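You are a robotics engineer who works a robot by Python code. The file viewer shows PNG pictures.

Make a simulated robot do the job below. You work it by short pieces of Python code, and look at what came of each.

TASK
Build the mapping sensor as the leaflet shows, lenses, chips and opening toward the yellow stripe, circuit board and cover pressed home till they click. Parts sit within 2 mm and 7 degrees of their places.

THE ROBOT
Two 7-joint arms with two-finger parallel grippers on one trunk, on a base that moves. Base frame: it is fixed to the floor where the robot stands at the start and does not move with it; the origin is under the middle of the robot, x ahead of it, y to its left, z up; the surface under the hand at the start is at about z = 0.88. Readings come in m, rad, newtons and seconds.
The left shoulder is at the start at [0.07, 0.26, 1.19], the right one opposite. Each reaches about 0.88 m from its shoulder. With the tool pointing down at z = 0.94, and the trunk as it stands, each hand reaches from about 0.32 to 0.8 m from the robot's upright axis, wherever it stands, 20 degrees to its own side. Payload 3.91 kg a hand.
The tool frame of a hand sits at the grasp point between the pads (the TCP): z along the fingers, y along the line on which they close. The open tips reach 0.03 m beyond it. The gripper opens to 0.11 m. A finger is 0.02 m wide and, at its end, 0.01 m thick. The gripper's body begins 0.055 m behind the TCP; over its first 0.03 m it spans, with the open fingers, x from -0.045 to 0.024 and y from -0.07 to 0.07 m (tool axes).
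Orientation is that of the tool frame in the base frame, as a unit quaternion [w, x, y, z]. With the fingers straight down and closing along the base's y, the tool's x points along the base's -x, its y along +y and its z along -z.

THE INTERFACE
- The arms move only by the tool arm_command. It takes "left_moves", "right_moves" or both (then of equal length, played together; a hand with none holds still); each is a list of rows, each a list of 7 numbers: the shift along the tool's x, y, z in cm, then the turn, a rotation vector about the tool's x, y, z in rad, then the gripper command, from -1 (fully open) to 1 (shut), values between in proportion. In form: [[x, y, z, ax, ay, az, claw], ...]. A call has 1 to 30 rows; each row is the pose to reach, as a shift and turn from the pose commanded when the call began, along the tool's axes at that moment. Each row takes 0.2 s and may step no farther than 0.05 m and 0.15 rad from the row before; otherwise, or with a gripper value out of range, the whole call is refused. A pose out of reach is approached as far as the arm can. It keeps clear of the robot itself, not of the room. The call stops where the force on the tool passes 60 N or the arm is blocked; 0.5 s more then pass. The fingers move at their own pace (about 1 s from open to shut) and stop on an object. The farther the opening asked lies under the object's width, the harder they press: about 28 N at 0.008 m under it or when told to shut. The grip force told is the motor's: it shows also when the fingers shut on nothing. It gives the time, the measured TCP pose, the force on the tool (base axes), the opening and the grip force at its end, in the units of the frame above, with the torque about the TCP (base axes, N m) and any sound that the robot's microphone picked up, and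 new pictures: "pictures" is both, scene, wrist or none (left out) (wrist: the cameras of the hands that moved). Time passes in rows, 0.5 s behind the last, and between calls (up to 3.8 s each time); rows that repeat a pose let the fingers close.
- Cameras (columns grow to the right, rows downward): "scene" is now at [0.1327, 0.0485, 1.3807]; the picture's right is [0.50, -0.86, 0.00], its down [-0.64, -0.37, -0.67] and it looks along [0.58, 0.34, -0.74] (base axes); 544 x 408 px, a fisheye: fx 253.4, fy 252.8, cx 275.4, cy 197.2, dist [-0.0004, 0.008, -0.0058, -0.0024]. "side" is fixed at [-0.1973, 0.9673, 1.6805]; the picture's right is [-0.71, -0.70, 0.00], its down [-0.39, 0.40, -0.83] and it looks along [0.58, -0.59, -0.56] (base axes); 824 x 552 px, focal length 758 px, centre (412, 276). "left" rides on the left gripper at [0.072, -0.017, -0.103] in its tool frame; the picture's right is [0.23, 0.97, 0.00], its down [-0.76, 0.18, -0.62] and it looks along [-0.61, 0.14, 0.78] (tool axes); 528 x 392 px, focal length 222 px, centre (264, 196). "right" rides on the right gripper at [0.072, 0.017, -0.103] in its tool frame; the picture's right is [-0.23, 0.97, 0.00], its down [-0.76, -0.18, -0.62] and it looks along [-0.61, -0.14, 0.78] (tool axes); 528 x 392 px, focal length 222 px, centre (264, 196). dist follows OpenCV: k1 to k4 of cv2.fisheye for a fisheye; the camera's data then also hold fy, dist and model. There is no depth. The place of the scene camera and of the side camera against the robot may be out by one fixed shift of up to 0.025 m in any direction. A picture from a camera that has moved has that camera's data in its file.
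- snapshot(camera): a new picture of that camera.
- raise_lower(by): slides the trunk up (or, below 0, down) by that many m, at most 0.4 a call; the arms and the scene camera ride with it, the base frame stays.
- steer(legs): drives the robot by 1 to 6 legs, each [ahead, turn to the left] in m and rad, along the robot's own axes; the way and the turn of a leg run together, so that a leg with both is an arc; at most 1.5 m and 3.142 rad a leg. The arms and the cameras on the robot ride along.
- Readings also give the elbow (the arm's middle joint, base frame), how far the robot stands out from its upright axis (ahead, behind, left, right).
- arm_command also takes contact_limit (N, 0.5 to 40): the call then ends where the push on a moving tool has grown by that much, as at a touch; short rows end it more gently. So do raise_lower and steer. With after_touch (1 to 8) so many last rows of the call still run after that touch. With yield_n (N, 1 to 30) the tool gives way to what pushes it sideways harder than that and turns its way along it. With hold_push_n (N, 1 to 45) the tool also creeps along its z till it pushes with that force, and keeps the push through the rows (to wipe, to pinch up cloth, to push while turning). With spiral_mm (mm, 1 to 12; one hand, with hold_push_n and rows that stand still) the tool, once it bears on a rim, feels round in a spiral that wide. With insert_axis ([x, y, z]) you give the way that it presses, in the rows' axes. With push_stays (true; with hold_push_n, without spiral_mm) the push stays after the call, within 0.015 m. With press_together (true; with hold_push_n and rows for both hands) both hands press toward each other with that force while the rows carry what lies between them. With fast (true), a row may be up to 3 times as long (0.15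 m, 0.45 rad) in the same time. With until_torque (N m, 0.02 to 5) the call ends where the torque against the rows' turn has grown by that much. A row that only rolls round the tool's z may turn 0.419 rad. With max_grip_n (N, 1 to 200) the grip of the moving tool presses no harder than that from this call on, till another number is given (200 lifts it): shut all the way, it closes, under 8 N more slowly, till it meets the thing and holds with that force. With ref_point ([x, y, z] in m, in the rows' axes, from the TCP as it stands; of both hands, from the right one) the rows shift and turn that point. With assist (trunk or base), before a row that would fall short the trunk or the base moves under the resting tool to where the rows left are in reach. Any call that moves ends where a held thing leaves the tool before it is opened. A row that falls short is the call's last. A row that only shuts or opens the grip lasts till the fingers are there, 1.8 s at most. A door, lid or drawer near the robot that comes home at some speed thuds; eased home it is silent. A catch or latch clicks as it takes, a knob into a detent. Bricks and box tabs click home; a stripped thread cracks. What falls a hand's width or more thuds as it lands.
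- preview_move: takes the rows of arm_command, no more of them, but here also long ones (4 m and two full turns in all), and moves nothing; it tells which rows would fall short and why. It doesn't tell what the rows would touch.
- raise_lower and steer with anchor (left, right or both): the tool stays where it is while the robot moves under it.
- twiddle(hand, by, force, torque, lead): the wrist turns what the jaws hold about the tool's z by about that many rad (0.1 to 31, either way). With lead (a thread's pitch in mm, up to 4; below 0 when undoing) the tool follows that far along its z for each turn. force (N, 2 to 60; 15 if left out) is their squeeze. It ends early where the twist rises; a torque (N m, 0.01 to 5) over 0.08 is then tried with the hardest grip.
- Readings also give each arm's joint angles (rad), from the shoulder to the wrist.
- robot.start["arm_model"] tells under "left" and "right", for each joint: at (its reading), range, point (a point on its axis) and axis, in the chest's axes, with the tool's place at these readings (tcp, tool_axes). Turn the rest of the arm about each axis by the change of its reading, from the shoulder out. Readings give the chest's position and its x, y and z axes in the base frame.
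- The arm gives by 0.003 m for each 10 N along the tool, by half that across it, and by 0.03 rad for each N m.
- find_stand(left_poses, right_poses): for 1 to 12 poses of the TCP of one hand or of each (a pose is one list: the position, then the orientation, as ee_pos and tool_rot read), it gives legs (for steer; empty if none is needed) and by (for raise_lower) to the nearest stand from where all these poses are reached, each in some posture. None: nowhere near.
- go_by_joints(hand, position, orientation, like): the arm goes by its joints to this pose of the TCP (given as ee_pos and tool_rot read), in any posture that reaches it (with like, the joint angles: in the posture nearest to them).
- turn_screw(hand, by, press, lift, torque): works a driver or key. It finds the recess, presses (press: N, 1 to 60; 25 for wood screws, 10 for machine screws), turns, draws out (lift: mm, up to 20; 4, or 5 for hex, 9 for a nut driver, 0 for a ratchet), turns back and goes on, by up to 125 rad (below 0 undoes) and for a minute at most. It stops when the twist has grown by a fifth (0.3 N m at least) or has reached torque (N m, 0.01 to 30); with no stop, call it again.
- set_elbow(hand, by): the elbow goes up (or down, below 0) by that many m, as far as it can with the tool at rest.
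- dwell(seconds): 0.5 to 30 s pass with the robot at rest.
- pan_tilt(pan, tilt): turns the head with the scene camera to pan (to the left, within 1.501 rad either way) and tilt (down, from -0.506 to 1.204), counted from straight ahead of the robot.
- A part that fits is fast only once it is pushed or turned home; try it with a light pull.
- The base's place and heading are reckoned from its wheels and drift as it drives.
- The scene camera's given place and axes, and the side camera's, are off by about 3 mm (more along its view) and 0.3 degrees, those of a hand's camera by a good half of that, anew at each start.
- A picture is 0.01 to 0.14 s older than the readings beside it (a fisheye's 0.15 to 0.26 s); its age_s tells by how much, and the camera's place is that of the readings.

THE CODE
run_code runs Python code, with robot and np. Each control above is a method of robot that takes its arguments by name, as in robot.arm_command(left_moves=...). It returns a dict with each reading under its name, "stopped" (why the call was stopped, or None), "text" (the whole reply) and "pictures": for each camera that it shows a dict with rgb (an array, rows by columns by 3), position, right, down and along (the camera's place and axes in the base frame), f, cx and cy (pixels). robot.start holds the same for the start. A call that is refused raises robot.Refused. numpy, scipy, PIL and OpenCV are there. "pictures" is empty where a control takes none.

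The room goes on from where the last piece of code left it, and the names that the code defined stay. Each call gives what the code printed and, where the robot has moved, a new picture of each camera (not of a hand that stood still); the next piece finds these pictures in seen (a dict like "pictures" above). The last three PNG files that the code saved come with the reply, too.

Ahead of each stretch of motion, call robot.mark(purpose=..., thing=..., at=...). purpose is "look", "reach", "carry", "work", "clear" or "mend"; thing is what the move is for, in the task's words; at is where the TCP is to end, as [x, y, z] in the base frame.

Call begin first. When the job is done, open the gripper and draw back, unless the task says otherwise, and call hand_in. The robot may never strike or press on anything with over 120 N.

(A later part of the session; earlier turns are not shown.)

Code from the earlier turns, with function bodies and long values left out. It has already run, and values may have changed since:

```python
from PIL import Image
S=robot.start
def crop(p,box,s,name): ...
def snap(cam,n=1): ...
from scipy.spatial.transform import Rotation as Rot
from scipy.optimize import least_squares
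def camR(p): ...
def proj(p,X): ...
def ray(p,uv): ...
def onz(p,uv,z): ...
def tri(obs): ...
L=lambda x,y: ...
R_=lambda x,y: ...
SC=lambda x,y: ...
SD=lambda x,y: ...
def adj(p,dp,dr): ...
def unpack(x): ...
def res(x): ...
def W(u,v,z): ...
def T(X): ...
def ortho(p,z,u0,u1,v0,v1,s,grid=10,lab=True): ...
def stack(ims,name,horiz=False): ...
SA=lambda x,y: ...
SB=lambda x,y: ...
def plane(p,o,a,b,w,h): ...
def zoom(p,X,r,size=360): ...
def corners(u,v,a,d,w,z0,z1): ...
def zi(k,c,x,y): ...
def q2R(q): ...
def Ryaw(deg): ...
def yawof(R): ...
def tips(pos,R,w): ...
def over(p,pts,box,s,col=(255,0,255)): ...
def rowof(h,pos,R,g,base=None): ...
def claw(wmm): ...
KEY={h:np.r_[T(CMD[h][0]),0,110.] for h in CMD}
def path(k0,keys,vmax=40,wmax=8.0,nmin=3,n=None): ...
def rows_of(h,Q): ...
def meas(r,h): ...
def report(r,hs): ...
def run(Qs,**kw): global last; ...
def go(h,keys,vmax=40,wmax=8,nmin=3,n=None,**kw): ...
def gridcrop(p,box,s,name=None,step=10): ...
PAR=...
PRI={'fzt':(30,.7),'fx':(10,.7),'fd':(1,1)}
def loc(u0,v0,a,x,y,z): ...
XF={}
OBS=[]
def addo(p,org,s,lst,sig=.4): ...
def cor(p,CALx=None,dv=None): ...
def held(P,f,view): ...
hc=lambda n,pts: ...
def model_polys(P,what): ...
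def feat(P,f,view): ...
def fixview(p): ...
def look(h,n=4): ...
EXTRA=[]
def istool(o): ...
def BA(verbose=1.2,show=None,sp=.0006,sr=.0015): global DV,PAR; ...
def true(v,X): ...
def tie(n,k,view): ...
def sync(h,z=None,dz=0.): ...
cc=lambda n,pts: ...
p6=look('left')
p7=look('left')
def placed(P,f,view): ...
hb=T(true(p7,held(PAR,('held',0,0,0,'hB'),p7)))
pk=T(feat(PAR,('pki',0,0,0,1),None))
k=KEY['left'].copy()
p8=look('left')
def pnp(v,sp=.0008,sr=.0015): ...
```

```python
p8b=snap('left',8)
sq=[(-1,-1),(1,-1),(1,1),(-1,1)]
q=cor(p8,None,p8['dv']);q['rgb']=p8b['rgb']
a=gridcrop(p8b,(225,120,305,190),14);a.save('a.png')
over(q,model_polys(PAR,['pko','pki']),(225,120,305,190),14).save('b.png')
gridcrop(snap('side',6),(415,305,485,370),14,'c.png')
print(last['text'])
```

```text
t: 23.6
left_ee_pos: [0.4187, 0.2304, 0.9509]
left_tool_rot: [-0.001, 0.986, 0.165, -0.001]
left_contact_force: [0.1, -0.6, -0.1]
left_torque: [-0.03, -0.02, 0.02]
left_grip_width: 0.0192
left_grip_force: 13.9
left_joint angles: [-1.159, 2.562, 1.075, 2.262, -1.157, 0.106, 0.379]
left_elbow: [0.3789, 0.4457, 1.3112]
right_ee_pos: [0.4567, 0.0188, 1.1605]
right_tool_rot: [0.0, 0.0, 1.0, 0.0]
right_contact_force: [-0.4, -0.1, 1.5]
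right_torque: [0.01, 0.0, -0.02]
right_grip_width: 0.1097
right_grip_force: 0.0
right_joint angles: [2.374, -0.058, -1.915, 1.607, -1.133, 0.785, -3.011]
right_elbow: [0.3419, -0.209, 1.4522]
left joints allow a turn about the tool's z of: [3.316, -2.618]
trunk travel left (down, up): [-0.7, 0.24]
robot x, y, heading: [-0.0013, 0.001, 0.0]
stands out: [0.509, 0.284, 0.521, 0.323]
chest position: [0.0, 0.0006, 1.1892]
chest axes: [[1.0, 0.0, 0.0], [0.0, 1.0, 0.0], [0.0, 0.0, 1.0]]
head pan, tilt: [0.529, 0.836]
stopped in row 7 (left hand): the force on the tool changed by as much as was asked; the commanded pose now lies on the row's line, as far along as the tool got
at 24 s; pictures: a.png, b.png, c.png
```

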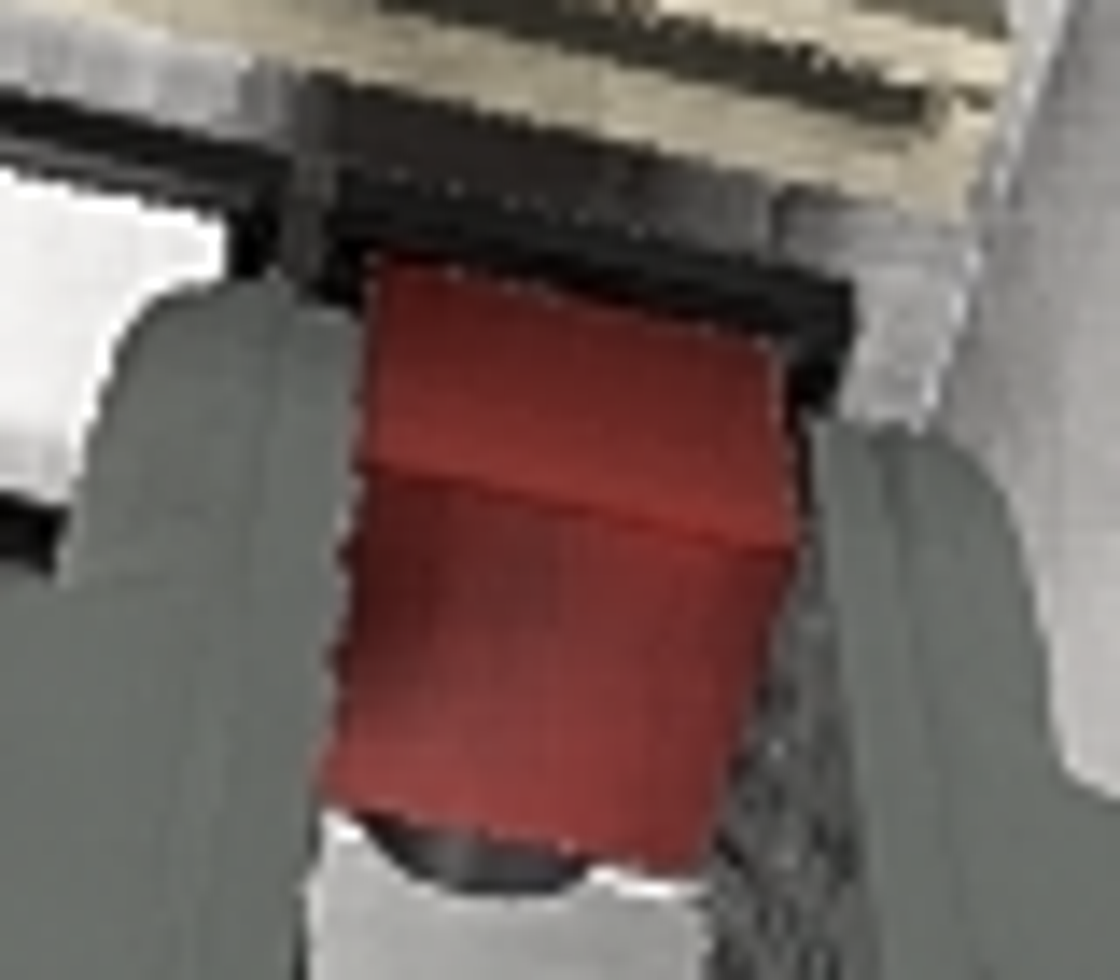

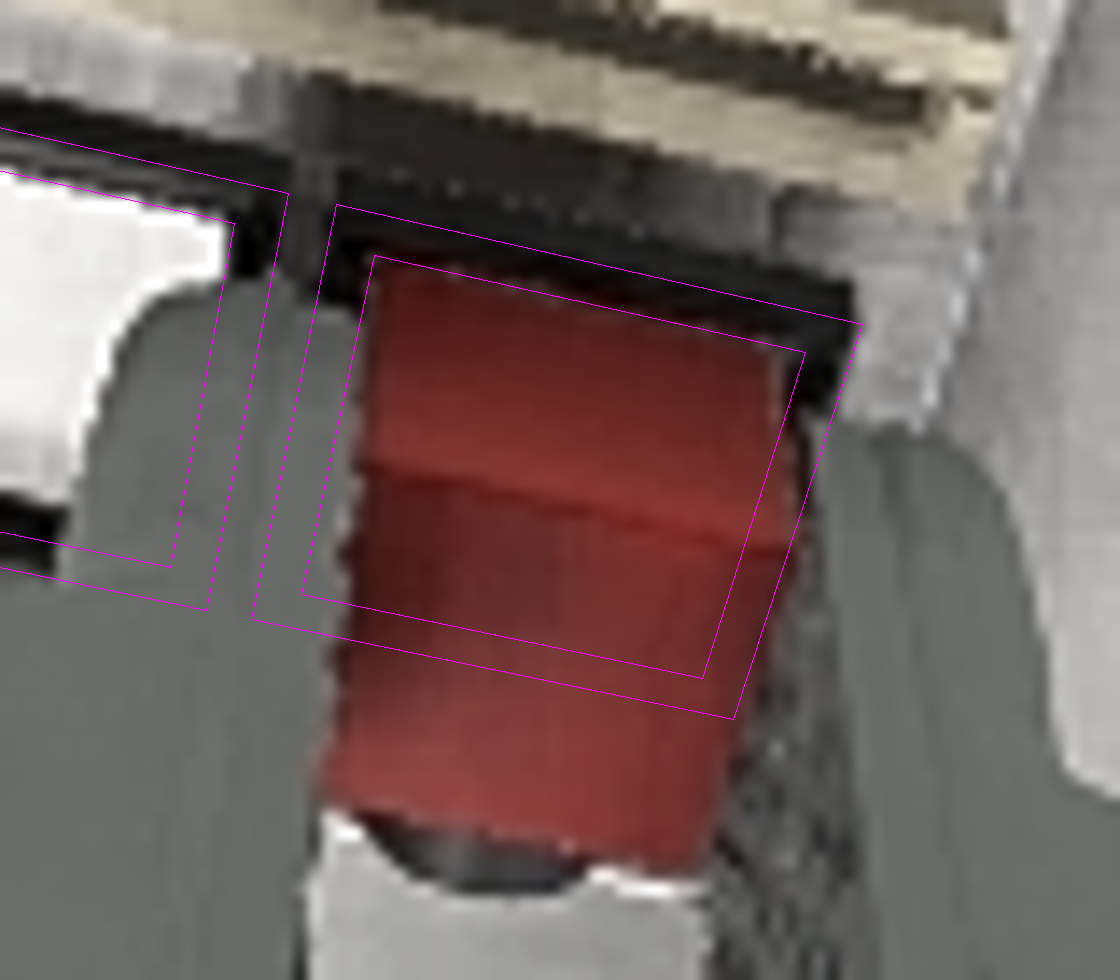

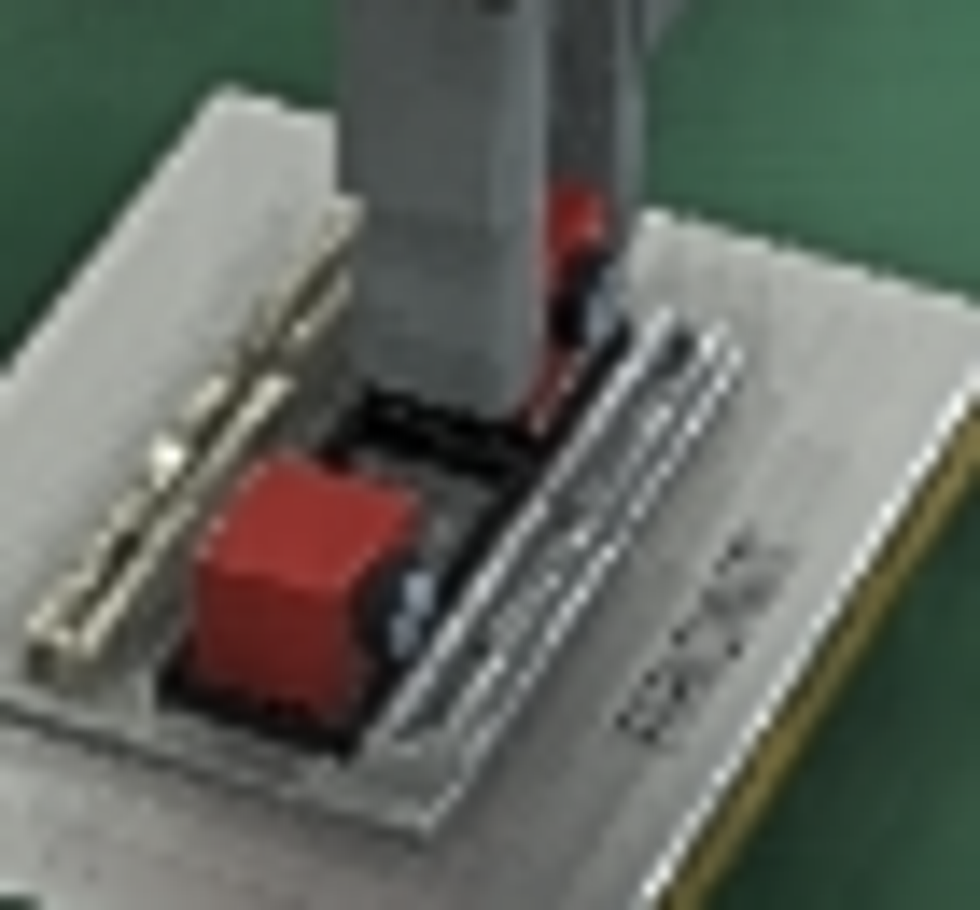

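```python
sync('left',952.0)
robot.mark(purpose='carry',thing='red lens block (right pocket)',at=list(W(29.8,0.4,948.5)))
Q=np.array([(29.8,0.3,952.3,-161.1,0),(29.8,0.3,951.5,-161.1,0),(29.8,0.3,950.3,-161.1,0),(29.8,0.3,949.1,-161.1,0),(29.8,0.3,948,-161.1,0),(29.8,0.3,947,-161.1,0),(29.8,0.3,946.5,-161.1,0)])
r=run({'left':Q},contact_limit=4)
p9=look('left')
gridcrop(p9,(130,10,400,230),5,'a.png')
gridcrop(snap('side',6),(415,305,485,370),14,'c.png')
```

```text
left t 25.3 cmd [  29.8    0.3  946.5 -161.1    0. ] meas [  29.29    0.4   948.5  -161.  ] tilt(u,v) deg [ 0.09 -0.13] F [1.9 1.2 1.4] M [-0.01 -0.09 -0.02] w 0.0192 gf 14.0 j [-1.166, 2.559, 1.072, 2.264, -1.152, 0.094, 0.379]
  > left joints allow a turn about the tool's z of: [0.0, 0.0]
camera-derived tcp [ 29.94  -1.1  949.44] -160.94 minus cmd [ 0.14 -1.4   2.94] tilt [ 0.01 -0.19]
at 25 s; pictures: scene, left, side, a.png, c.png
```

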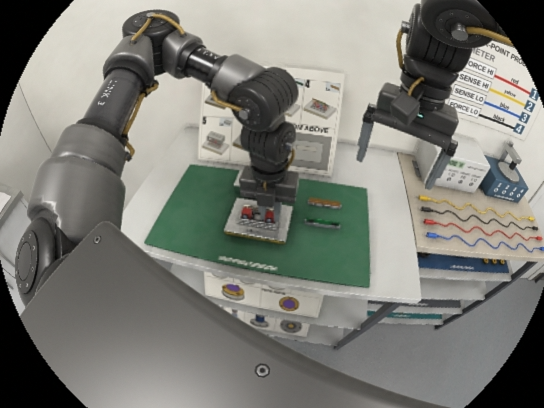

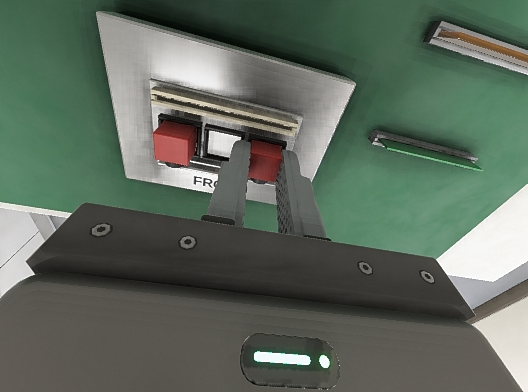

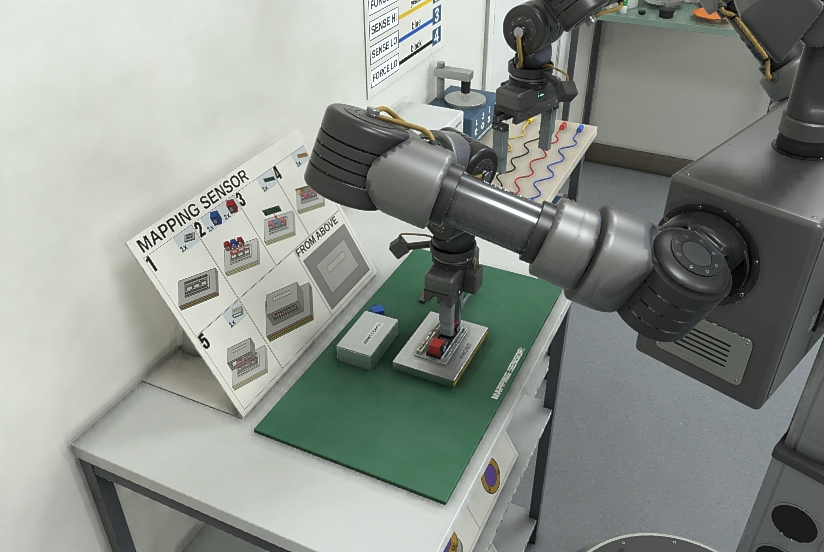

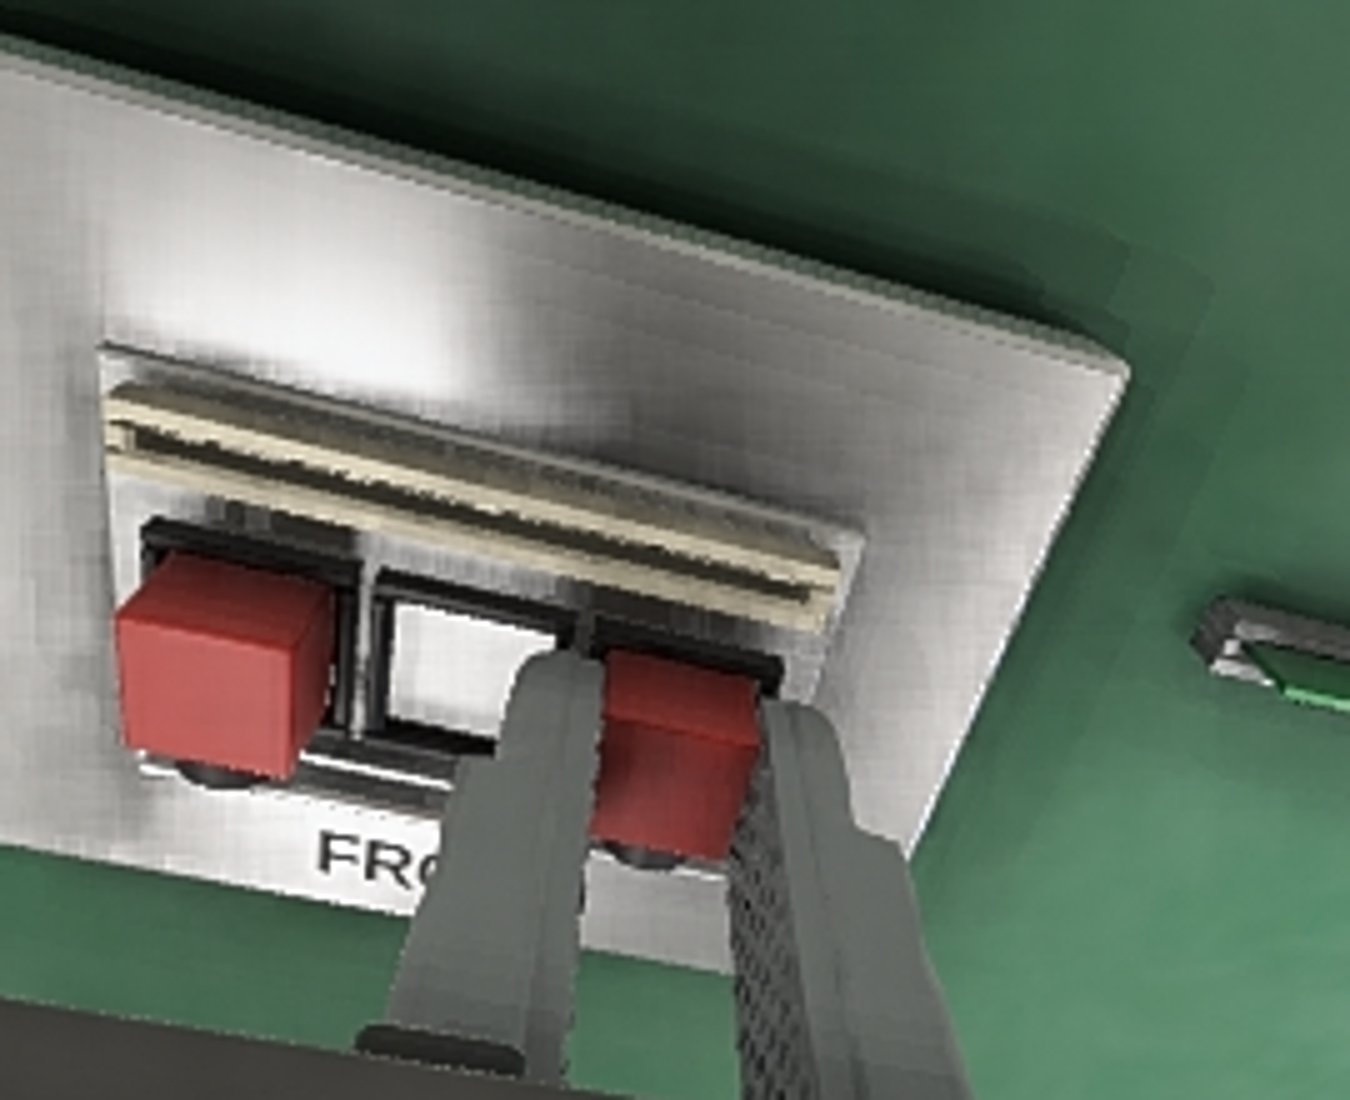

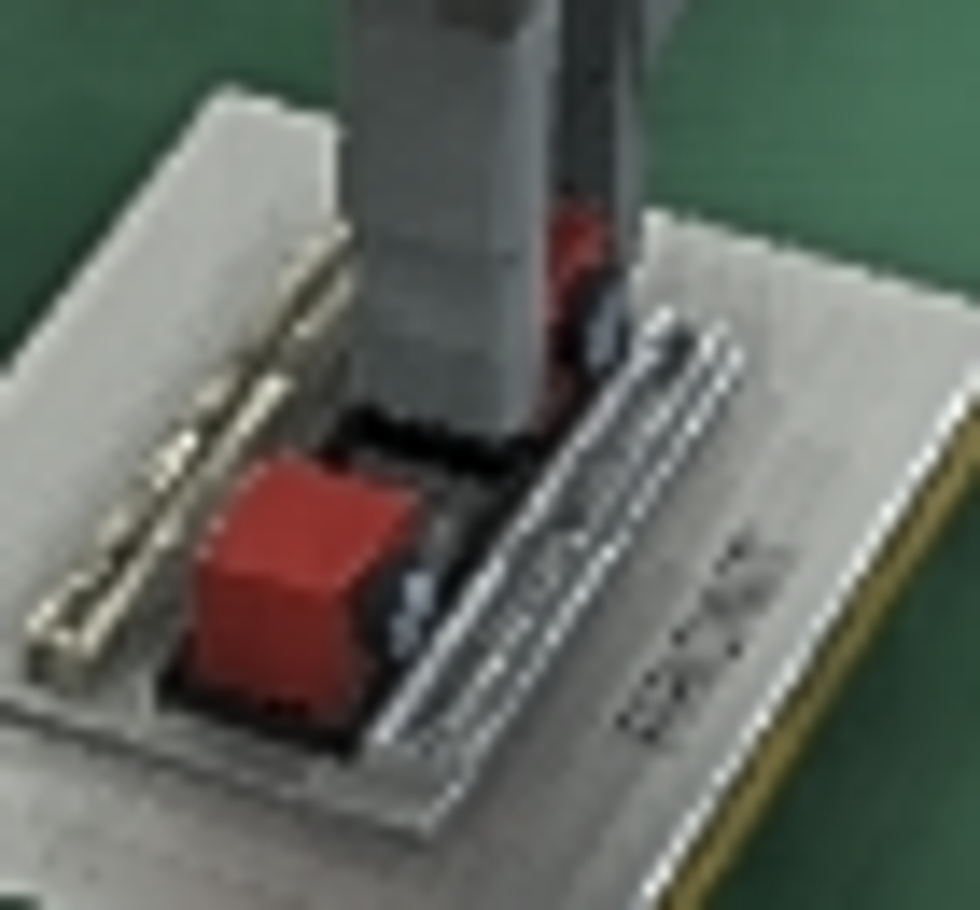

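```python
robot.mark(purpose='clear',thing='red lens block (right pocket)',at=list(W(29.8,0.3,970)))
k=KEY['left'].copy();k[4]=29
r=run({'left':np.vstack([k,k])})
a=np.radians(PAR['Ua']);fU=np.array([np.cos(a),np.sin(a)]);lU=np.array([-fU[1],fU[0]])
uU,vU=np.array([PAR['Uu'],PAR['Uv']])+2.5*fU-2*lU-[1.6,-1.5];yU=PAR['Ua']-71.2-90
robot.mark(purpose='reach',thing='blue lens block',at=list(W(uU,vU,928)))
r=go('left',[(29.8,0.5,968,-161.1,29),(31,30,988,-152,29),(37,122,982,-118,28),(uU,vU,957,yU,27)],vmax=35)
p10=look('left')
Image.fromarray(p10['rgb']).resize((1320,980),Image.BICUBIC).save('a.png')
gridcrop(p10,(180,90,330,200),9,'b.png')
gridcrop(snap('side',4),(400,305,490,375),12,'c.png')
```

```text
left t 26.3 cmd [  29.8    0.3  946.5 -161.1   29. ] meas [  28.79    0.78  947.6  -161.13] tilt(u,v) deg [ 0.21 -0.15] F [ 0.5  0.6 -0.7] M [-0.01  0.    0.01] w 0.0292 gf 0.1 j [-1.166, 2.557, 1.068, 2.264, -1.15, 0.093, 0.372]
  > left joints allow a turn about the tool's z of: [0.0, 0.0]
left t 28.5 cmd [  39.6  138.5  957.  -112.3   27. ] meas [  35.18  110.47  984.7  -122.1 ] tilt(u,v) deg [ 0.38 -0.17] F [ 1.1  1.4 -0.4] M [-0.02 -0.03  0.02] w 0.0292 gf 0.0 j [-1.147, 2.564, 1.086, 1.833, -1.239, 0.279, 0.656]
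  > left hand out of reach, approached as far as the arm can: row 9 (row 9: joint 1, 2 at its end (1 is at the shoulder); short by 0.009 m and 0.052 rad)
  > left joints allow a turn about the tool's z of: [3.665, -2.269]
camera-derived tcp [ 35.23 108.95 985.09] -122.08 minus cmd [ -4.41 -29.52  28.09] tilt [ 0.34 -0.05]
at 29 s; pictures: scene, left, side, a.png, b.png, c.png
```

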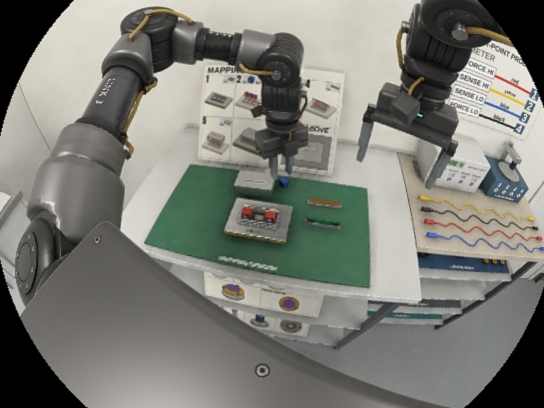

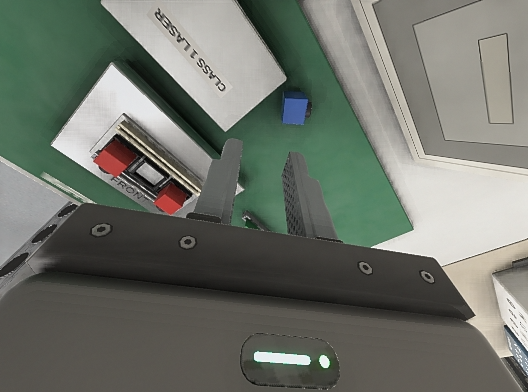

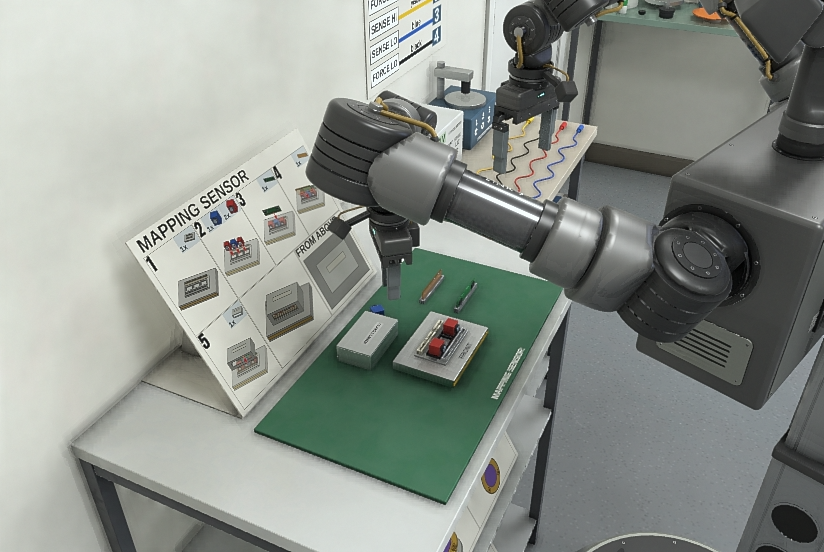

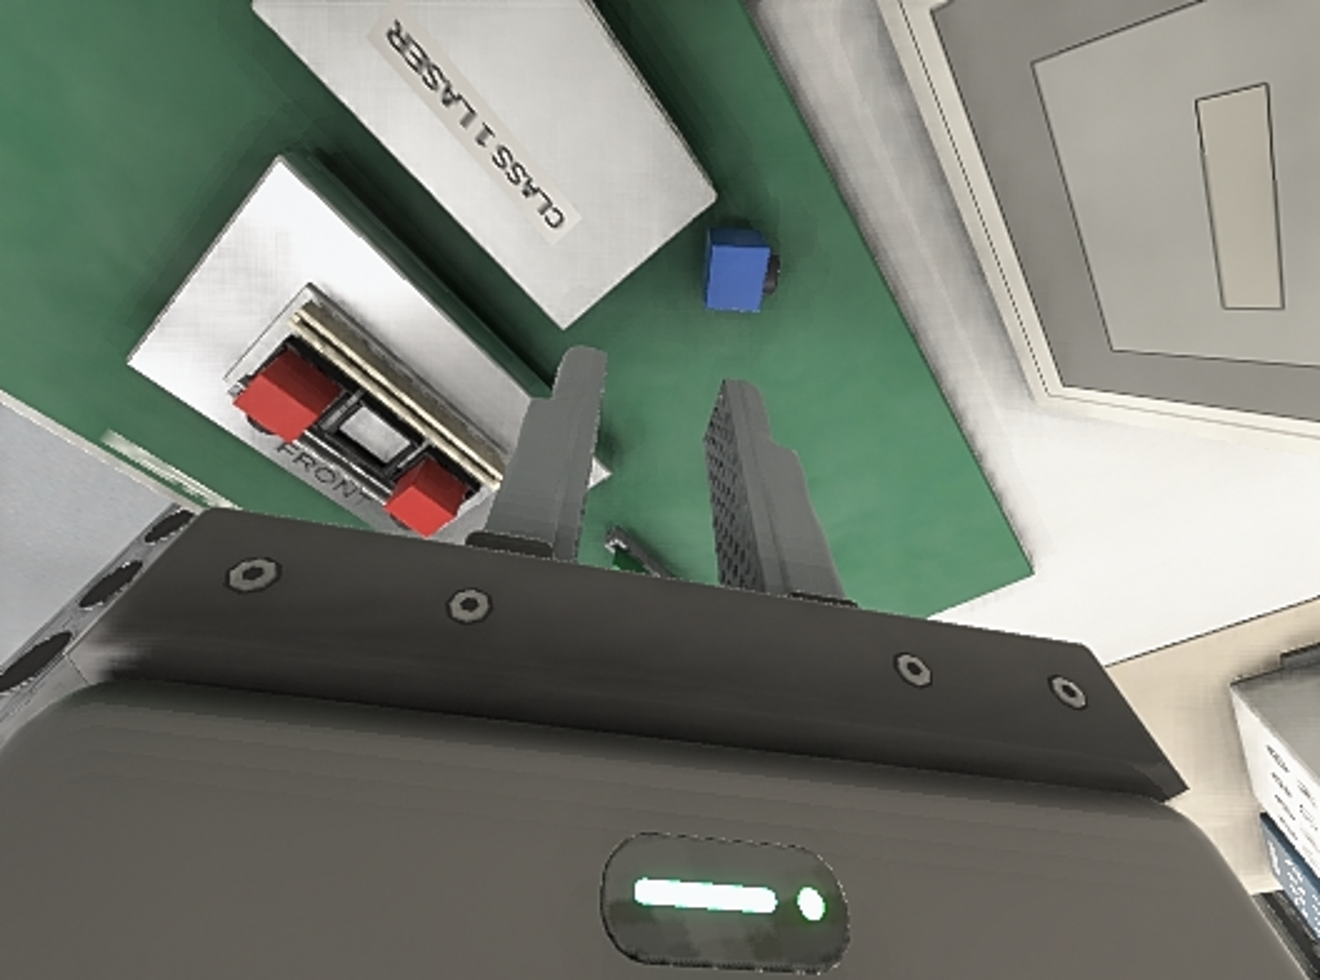

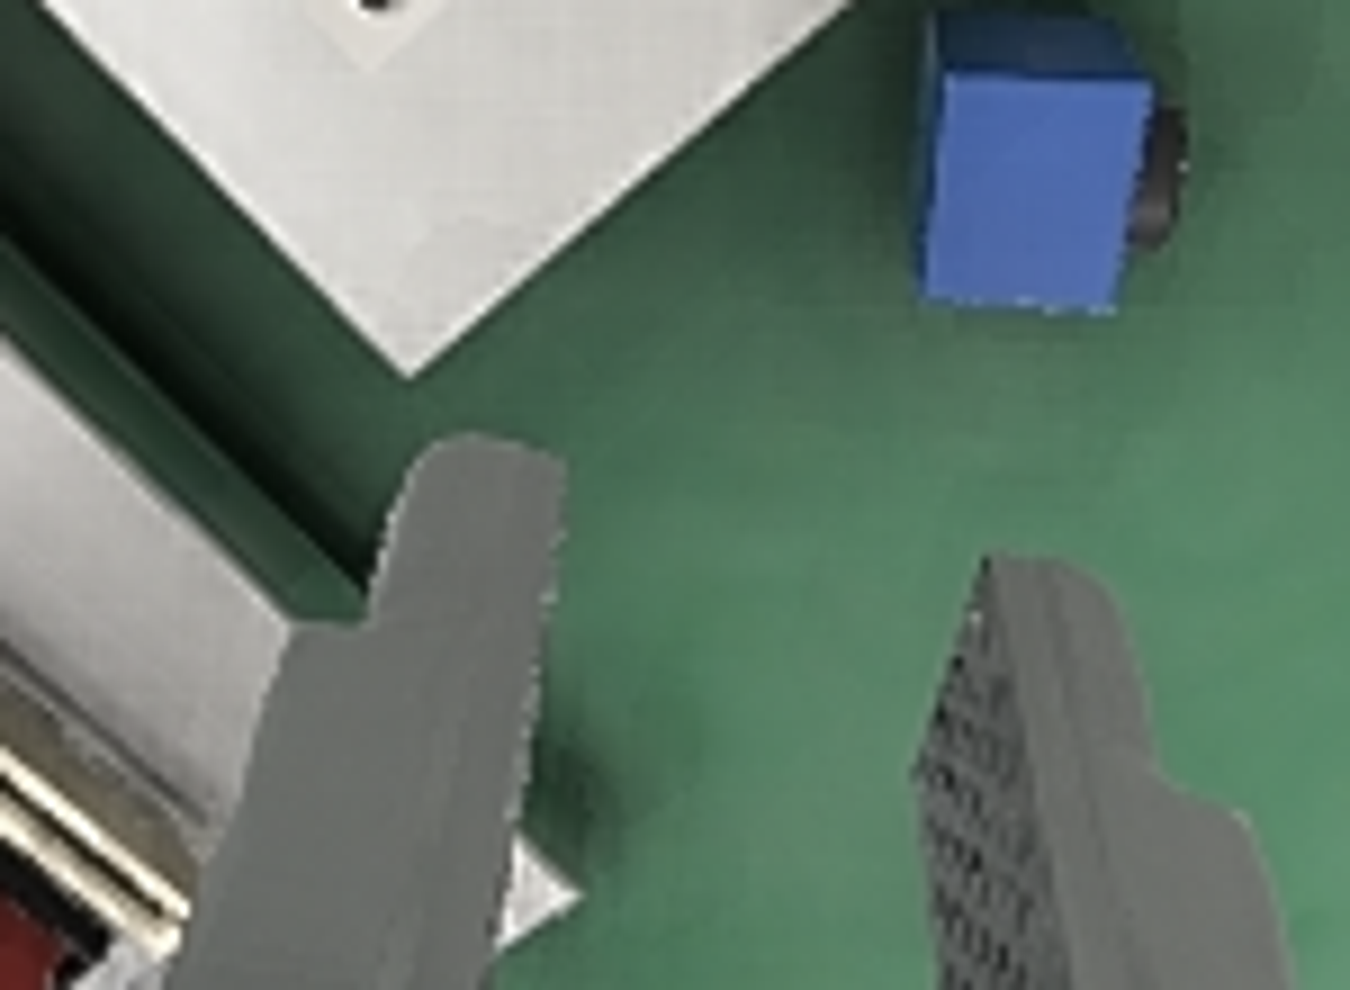

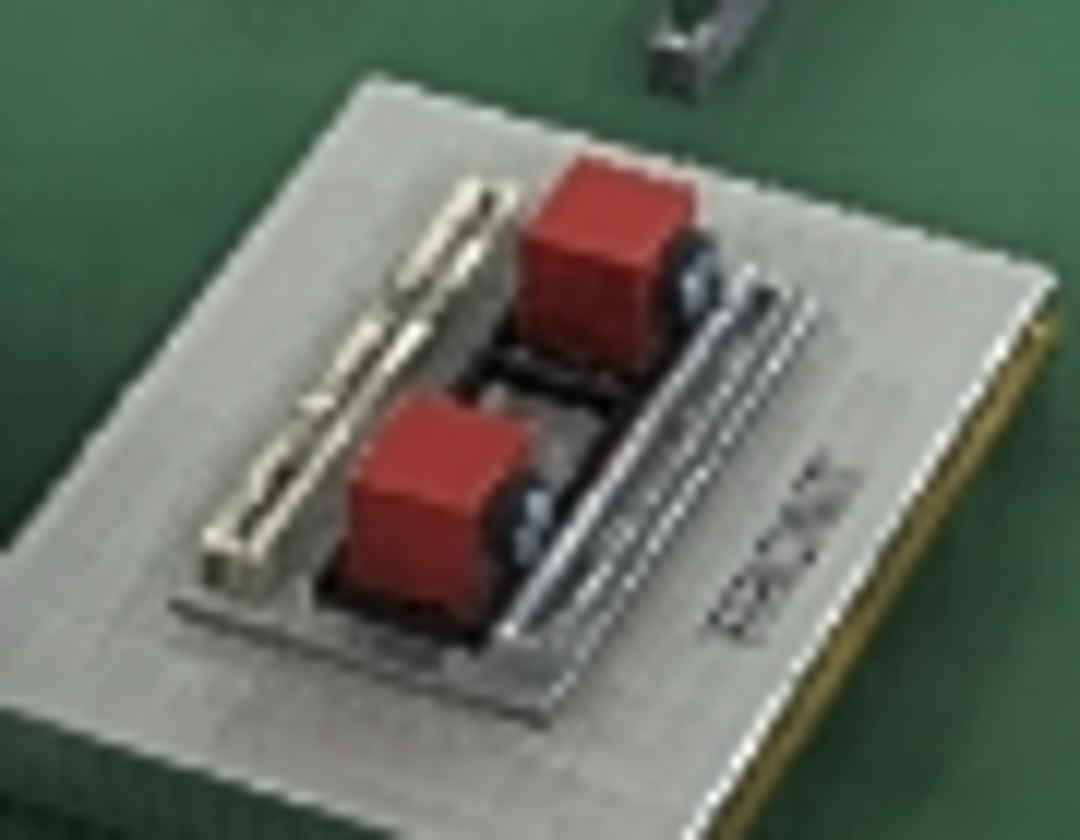

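```python
AM=S['arm_model']
def fk(h,q,dz=0,pts=False):
    m=AM[h];Rr=np.eye(3);t=np.zeros(3);out=[]
    for i in range(7):
        p=np.array(m['point'][i]);out.append(Rr@p+t+[0,0,1.19+dz])
        Ri=Rot.from_rotvec(np.array(m['axis'][i])*(q[i]-m['at'][i])).as_matrix()
        t=t+Rr@(p-Ri@p);Rr=Rr@Ri
    P=Rr@np.array(m['tcp'])+t+[0,0,1.19+dz];Rt=Rr@np.array(m['tool_axes']).T
    return (P,Rt,np.array(out)) if pts else (P,Rt)
def ik(h,pos,R,q0,dz=0):
    rg=np.array(AM[h]['range']);mid=rg.mean(1)
    def f(q):
        P,Rt=fk(h,q,dz);mg=np.minimum(q-rg[:,0],rg[:,1]-q)
        return np.r_[(P-pos)*1000,Rot.from_matrix(Rt.T@R).as_rotvec()*300,np.exp(-mg/.12)*.3,(q-q0)*.003]
    s=least_squares(f,q0,max_nfev=80);q=s.x
    return q,np.minimum(q-rg[:,0],rg[:,1]-q).min()
ql=np.array(last['left_joint angles']);qr=np.array(last['right_joint angles'])
print(T(fk('left',ql)[0]))
for dz in(0,-.06,-.1,-.14):
    print('dz',dz)
    for nm,k in(('blue',(39,138,927,-112)),('mid',(1,0,948,-251)),('mid_hi',(1,0,990,-251)),('cov',(-38,115,930,-251)),('cov_put',(1,0,950,-71))):
        q0=ql.copy();q0[6]=.6+np.radians(k[3]+122)
        q,m=ik('left',W(*k[:3]),Ryaw(k[3]),q0,dz);print('  L',nm,np.round(q,2),round(m,2))
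    for nm,k in(('board',(150,20,925,-71)),('filter',(150,85,925,-71)),('slot',(1,22,945,-71)),('slot_hi',(1,22,1000,-71)),('fslot',(1,-20,945,-71))):
        q0=qr.copy();q0[6]=-3-np.radians(k[3])
        q,m=ik('right',W(*k[:3]),Ryaw(k[3]),q0,dz);print('  R',nm,np.round(q,2),round(m,2))
print(last['text'])
```

```text
[ 34.7046 109.6962 985.9826]
dz 0
  L blue [-1.2   2.64  0.9   1.7  -1.05  0.26  0.78] -0.08
  L mid [-1.08  2.52  0.92  2.3  -1.06  0.08 -1.24] 0.04
  L mid_hi [-1.02  2.48  1.04  2.32 -1.15  0.2  -1.22] 0.08
  L cov [-1.07  2.49  0.72  1.89 -0.95  0.22 -1.67] 0.07
  L cov_put [-1.07  2.52  0.93  2.31 -1.06  0.08  1.91] 0.05
  R board [ 1.76 -0.35 -1.87  1.23 -1.28  0.28 -1.88] 0.05
  R filter [ 1.8  -0.53 -2.21  0.83 -1.09  0.64 -2.01] -0.13
  R slot [ 2.   -0.82 -2.33  0.88 -0.74  0.86 -1.5 ] -0.42
  R slot_hi [ 2.18 -0.8  -2.33  0.94 -0.59  0.98 -1.37] -0.4
  R fslot [ 1.87 -0.74 -1.94  0.93 -1.22  0.51 -1.74] -0.34
dz -0.06
  L blue [-1.15  2.61  1.04  1.7  -1.22  0.32  0.74] -0.04
  L mid [-0.99  2.47  1.08  2.32 -1.19  0.25 -1.22] 0.1
  L mid_hi [-0.92  2.45  1.15  2.31 -1.25  0.38 -1.24] 0.11
  L cov [-1.    2.45  0.86  1.9  -1.13  0.31 -1.69] 0.12
  L cov_put [-0.99  2.47  1.09  2.32 -1.19  0.26  1.92] 0.1
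  R board [ 1.91 -0.35 -1.87  1.27 -1.26  0.43 -1.84] 0.05
  R filter [ 1.97 -0.52 -2.24  0.91 -1.02  0.79 -1.93] -0.12
  R slot [ 2.19 -0.8  -2.33  0.94 -0.58  0.99 -1.36] -0.4
  R slot_hi [ 2.34 -0.78 -2.36  0.95 -0.38  1.11 -1.21] -0.37
  R fslot [ 2.14 -0.73 -2.02  1.05 -0.98  0.76 -1.56] -0.32
dz -0.1
  L blue [-1.11  2.6   1.12  1.68 -1.33  0.37  0.71] -0.03
  L mid [-0.92  2.45  1.15  2.31 -1.25  0.37 -1.23] 0.11
  L mid_hi [-0.82  2.46  1.17  2.27 -1.27  0.49 -1.26] 0.11
  L cov [-0.95  2.44  0.93  1.89 -1.23  0.38 -1.72] 0.13
  L cov_put [-0.92  2.45  1.15  2.31 -1.25  0.38  1.91] 0.11
  R board [ 2.01 -0.35 -1.88  1.27 -1.25  0.53 -1.83] 0.05
  R filter [ 2.08 -0.52 -2.3   0.96 -0.9   0.91 -1.84] -0.12
  R slot [ 2.3  -0.78 -2.35  0.95 -0.44  1.08 -1.26] -0.38
  R slot_hi [ 2.41 -0.76 -2.39  0.93 -0.21  1.21 -1.09] -0.36
  R fslot [ 2.3  -0.71 -2.07  1.1  -0.8   0.9  -1.43] -0.31
dz -0.14
  L blue [-1.04  2.61  1.15  1.65 -1.4   0.44  0.67] -0.05
  L mid [-0.83  2.46  1.17  2.28 -1.27  0.49 -1.26] 0.11
  L mid_hi [-0.72  2.47  1.16  2.22 -1.29  0.61 -1.31] 0.09
  L cov [-0.87  2.45  0.93  1.86 -1.28  0.46 -1.74] 0.11
  L cov_put [-0.82  2.46  1.17  2.27 -1.27  0.49  1.88] 0.11
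  R board [ 2.12 -0.35 -1.9   1.25 -1.23  0.64 -1.84] 0.05
  R filter [ 2.2  -0.53 -2.37  0.99 -0.74  1.03 -1.72] -0.13
  R slot [ 2.39 -0.76 -2.38  0.94 -0.28  1.17 -1.14] -0.36
  R slot_hi [ 2.46 -0.74 -2.44  0.88 -0.02  1.3  -0.94] -0.34
  R fslot [ 2.43 -0.7  -2.12  1.11 -0.62  1.03 -1.31] -0.3
t: 28.5
left_ee_pos: [0.5233, 0.2606, 0.9847]
left_tool_rot: [0.003, 0.875, 0.484, -0.002]
left_contact_force: [1.7, -0.6, -0.4]
left_torque: [-0.03, 0.01, 0.02]
left_grip_width: 0.0292
left_grip_force: 0.0
left_joint angles: [-1.147, 2.564, 1.086, 1.833, -1.239, 0.279, 0.656]
left_elbow: [0.3802, 0.4457, 1.3135]
left hand out of reach, approached as far as the arm can: row 9 (row 9: joint 1, 2 at its end (1 is at the shoulder); short by 0.009 m and 0.052 rad)
right_ee_pos: [0.4564, 0.0189, 1.1606]
right_tool_rot: [0.0, 0.0, 1.0, 0.0]
right_contact_force: [-0.6, -0.1, 0.9]
right_torque: [0.02, -0.01, -0.01]
right_grip_width: 0.1097
right_grip_force: 0.0
right_joint angles: [2.374, -0.058, -1.915, 1.607, -1.134, 0.785, -3.011]
right_elbow: [0.3419, -0.209, 1.4522]
left joints allow a turn about the tool's z of: [3.665, -2.269]
trunk travel left (down, up): [-0.7, 0.24]
robot x, y, heading: [-0.0013, 0.001, 0.0]
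stands out: [0.582, 0.284, 0.521, 0.323]
chest position: [0.001, -0.0005, 1.189]
chest axes: [[1.0, 0.0, 0.0002], [0.0, 1.0, -0.0001], [-0.0002, 0.0001, 1.0]]
head pan, tilt: [0.529, 0.836]
at 29 s; pictures: none, as the robot has not moved
```

```python
poses=(('blue',(39,138,927,-112)),('mid',(1,0,948,-251)),('board',(150,20,925,-251)),('filter',(150,85,925,-251)),('fslot',(1,-20,945,-251)),('fs_hi',(1,-20,990,-251)),('cov',(-38,115,925,-251)),('cov_put',(1,0,945,-71)))
def evalstand(turn,ahead,dz,verbose=False):
    Rb=Rot.from_euler('z',turn,degrees=True).as_matrix();t=Rot.from_euler('z',turn/2,degrees=True).apply([ahead,0,0]);ms=[]
    for nm,k in poses:
        q0=np.array([-.9,2.4,.7,2.1,-1,.2,.5+np.radians(k[3]-turn+122)])
        q,m=ik('left',Rb.T@(W(*k[:3])-t),Rb.T@Ryaw(k[3]),q0,dz);ms.append(m)
        if verbose:print('   ',nm,np.round(q,2),round(m,2),'elbow',np.round(T(Rb@fk('left',q,dz,True)[2][3]+t)))
    return np.round(ms,2)
for turn in(-15,-20,-25):
    for ah in(0,-.05):
        for dz in(0,-.07):print(turn,ah,dz,evalstand(turn,ah,dz))
kp=lambda k:list(W(*k[:3]))+list(np.roll(Rot.from_matrix(Ryaw(k[3])).as_quat(),1))
print(robot.find_stand(left_poses=[kp(k) for n,k in poses])['text'])
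sc=snap('scene',3);gridcrop(sc,(0,0,544,408),2.4,'a.png')
sd=snap('side',3);gridcrop(sd,(360,0,824,552),2,'b.png')
```

```text
-15 0 0 [ 0.21 -0.02 -0.02  0.01 -0.08 -0.1   0.37 -0.01]
-15 0 -0.07 [ 0.27 -0.03  0.04  0.07 -0.1  -0.08  0.37 -0.03]
-15 -0.05 0 [ 0.14  0.15 -0.03 -0.03  0.08  0.07  0.29  0.16]
-15 -0.05 -0.07 [0.2  0.14 0.02 0.02 0.07 0.09 0.34 0.14]
-20 0 0 [ 0.31 -0.07  0.06  0.1  -0.13 -0.15  0.33 -0.07]
-20 0 -0.07 [ 0.35 -0.09  0.13  0.16 -0.15 -0.13  0.3  -0.09]
-20 -0.05 0 [0.24 0.09 0.05 0.06 0.02 0.   0.42 0.09]
-20 -0.05 -0.07 [0.3  0.07 0.11 0.12 0.   0.02 0.4  0.07]
-25 0 0 [ 0.39 -0.11  0.13  0.19 -0.17 -0.2   0.28 -0.11]
-25 0 -0.07 [ 0.37 -0.14  0.1   0.26 -0.2  -0.18  0.25 -0.14]
-25 -0.05 0 [ 0.35  0.03  0.13  0.15 -0.03 -0.05  0.45  0.03]
-25 -0.05 -0.07 [ 0.37  0.01  0.2   0.21 -0.05 -0.04  0.42  0.01]
legs: []
by: 0.1
at 29 s; pictures: scene, side, a.png, b.png
```

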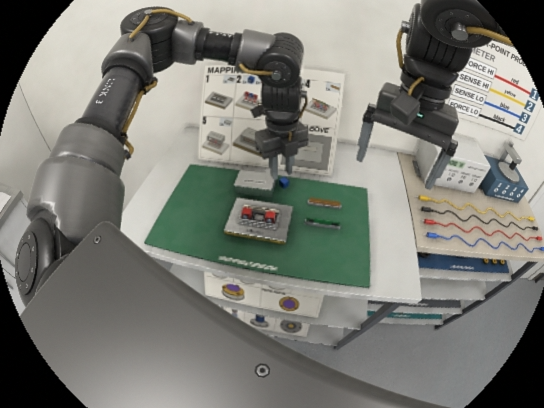

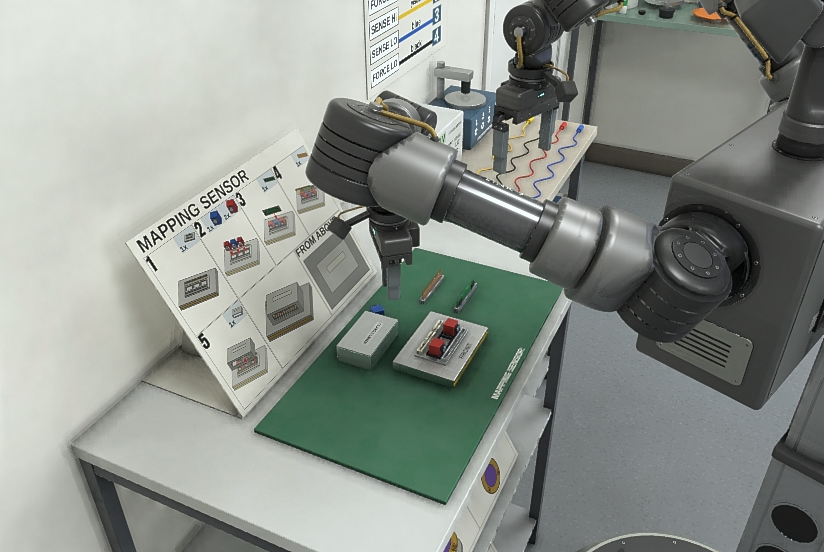

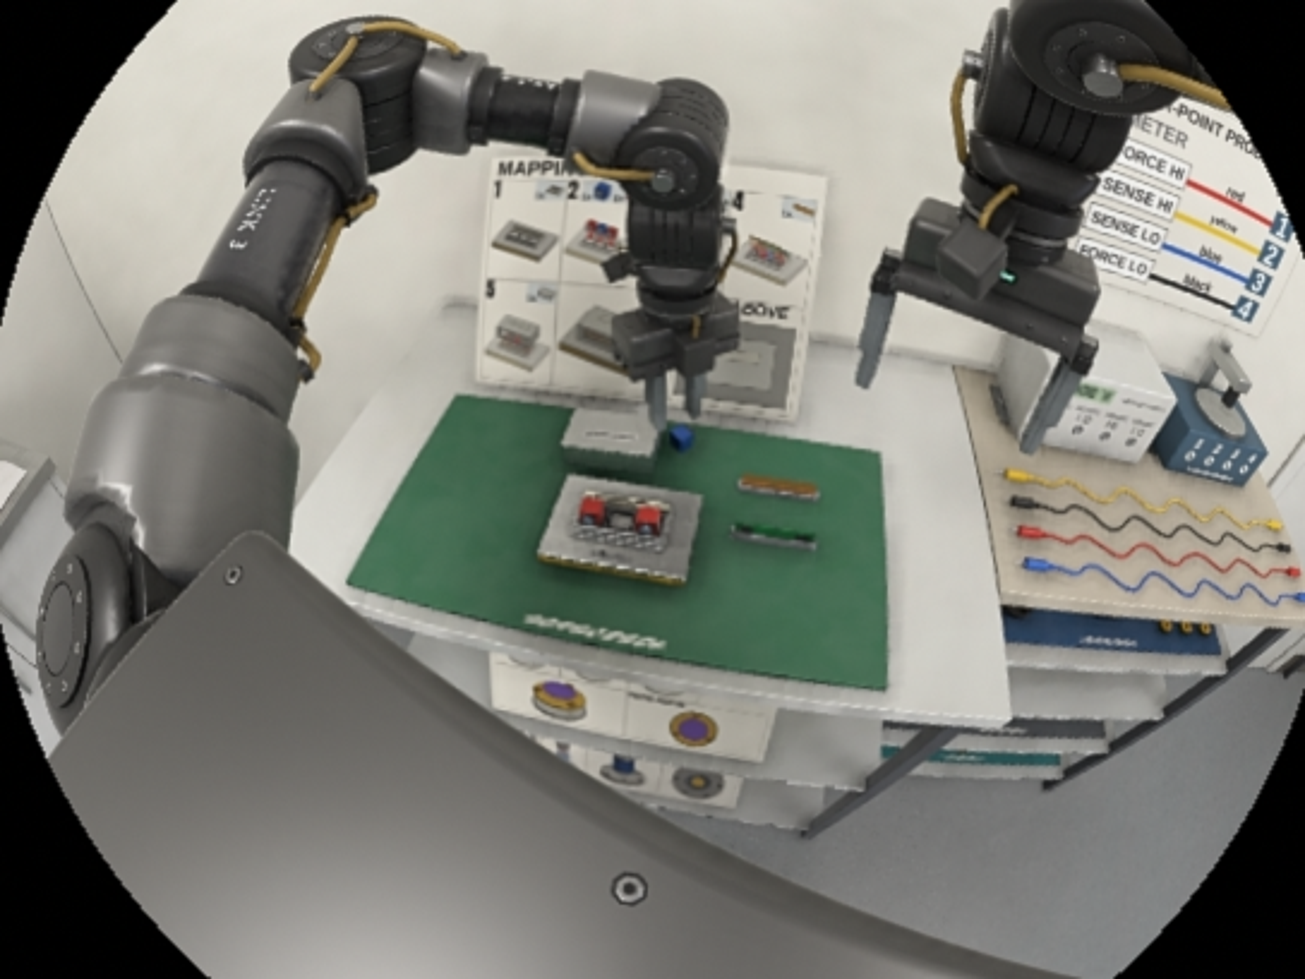

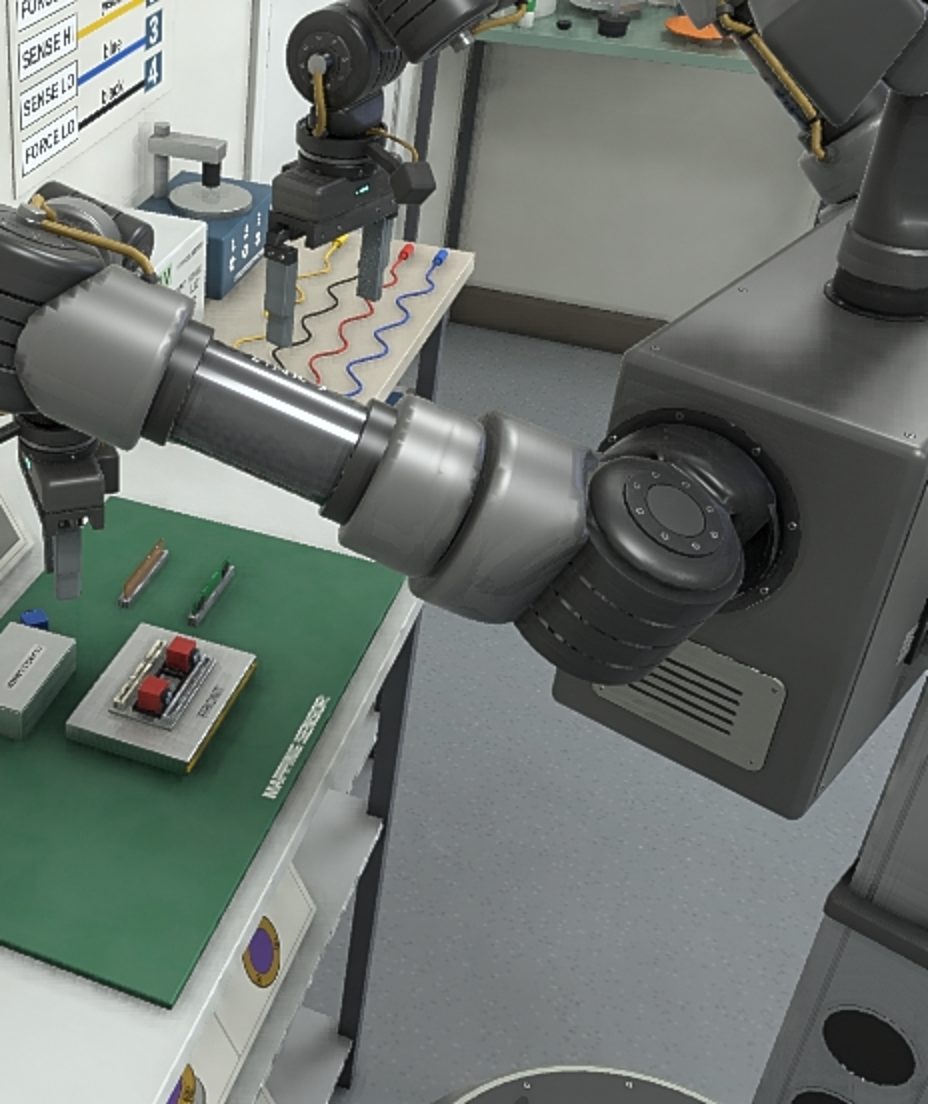

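```python
for turn in(-24,-28,-32):
    for ah in(-.09,-.13):
        for dz in(0,):print(turn,ah,dz,evalstand(turn,ah,dz))
evalstand(-30,-.12,0,True)
```

```text
-24 -0.09 0 [0.25 0.17 0.09 0.09 0.1  0.09 0.45 0.17]
-24 -0.13 0 [0.18 0.32 0.06 0.04 0.24 0.23 0.34 0.32]
-28 -0.09 0 [0.34 0.12 0.16 0.16 0.06 0.04 0.52 0.12]
-28 -0.13 0 [0.26 0.26 0.13 0.11 0.19 0.17 0.47 0.26]
-32 -0.09 0 [ 0.47  0.08  0.23  0.24  0.02 -0.    0.51  0.08]
-32 -0.13 0 [0.36 0.21 0.2  0.18 0.14 0.12 0.53 0.21]
    blue [-0.82  2.2   0.27  1.74 -0.87  0.31  0.77] 0.33 elbow [-128.   24. 1325.]
    mid [-0.51  2.1   0.15  2.32 -0.96  0.07 -1.34] 0.2 elbow [-195.   -3. 1345.]
    board [-0.98  2.39  0.58  2.01 -0.9   0.16 -1.19] 0.17 elbow [ -44.   25. 1329.]
    filter [-0.99  2.4   0.51  1.78 -0.87  0.28 -1.38] 0.16 elbow [ -41.   27. 1325.]
    fslot [-0.5   2.2   0.04  2.38 -0.81  0.02 -1.28] 0.13 elbow [-171.   -8. 1372.]
    fs_hi [-0.34  2.24  0.02  2.4  -0.86  0.16 -1.27] 0.11 elbow [-187.  -33. 1401.]
    cov [-0.56  2.05  0.04  1.88 -0.92  0.22 -1.76] 0.52 elbow [-204.    4. 1322.]
    cov_put [-0.52  2.09  0.15  2.31 -0.96  0.07  1.8 ] 0.2 elbow [-195.   -2. 1343.]
at 29 s; pictures: none, as the robot has not moved
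```

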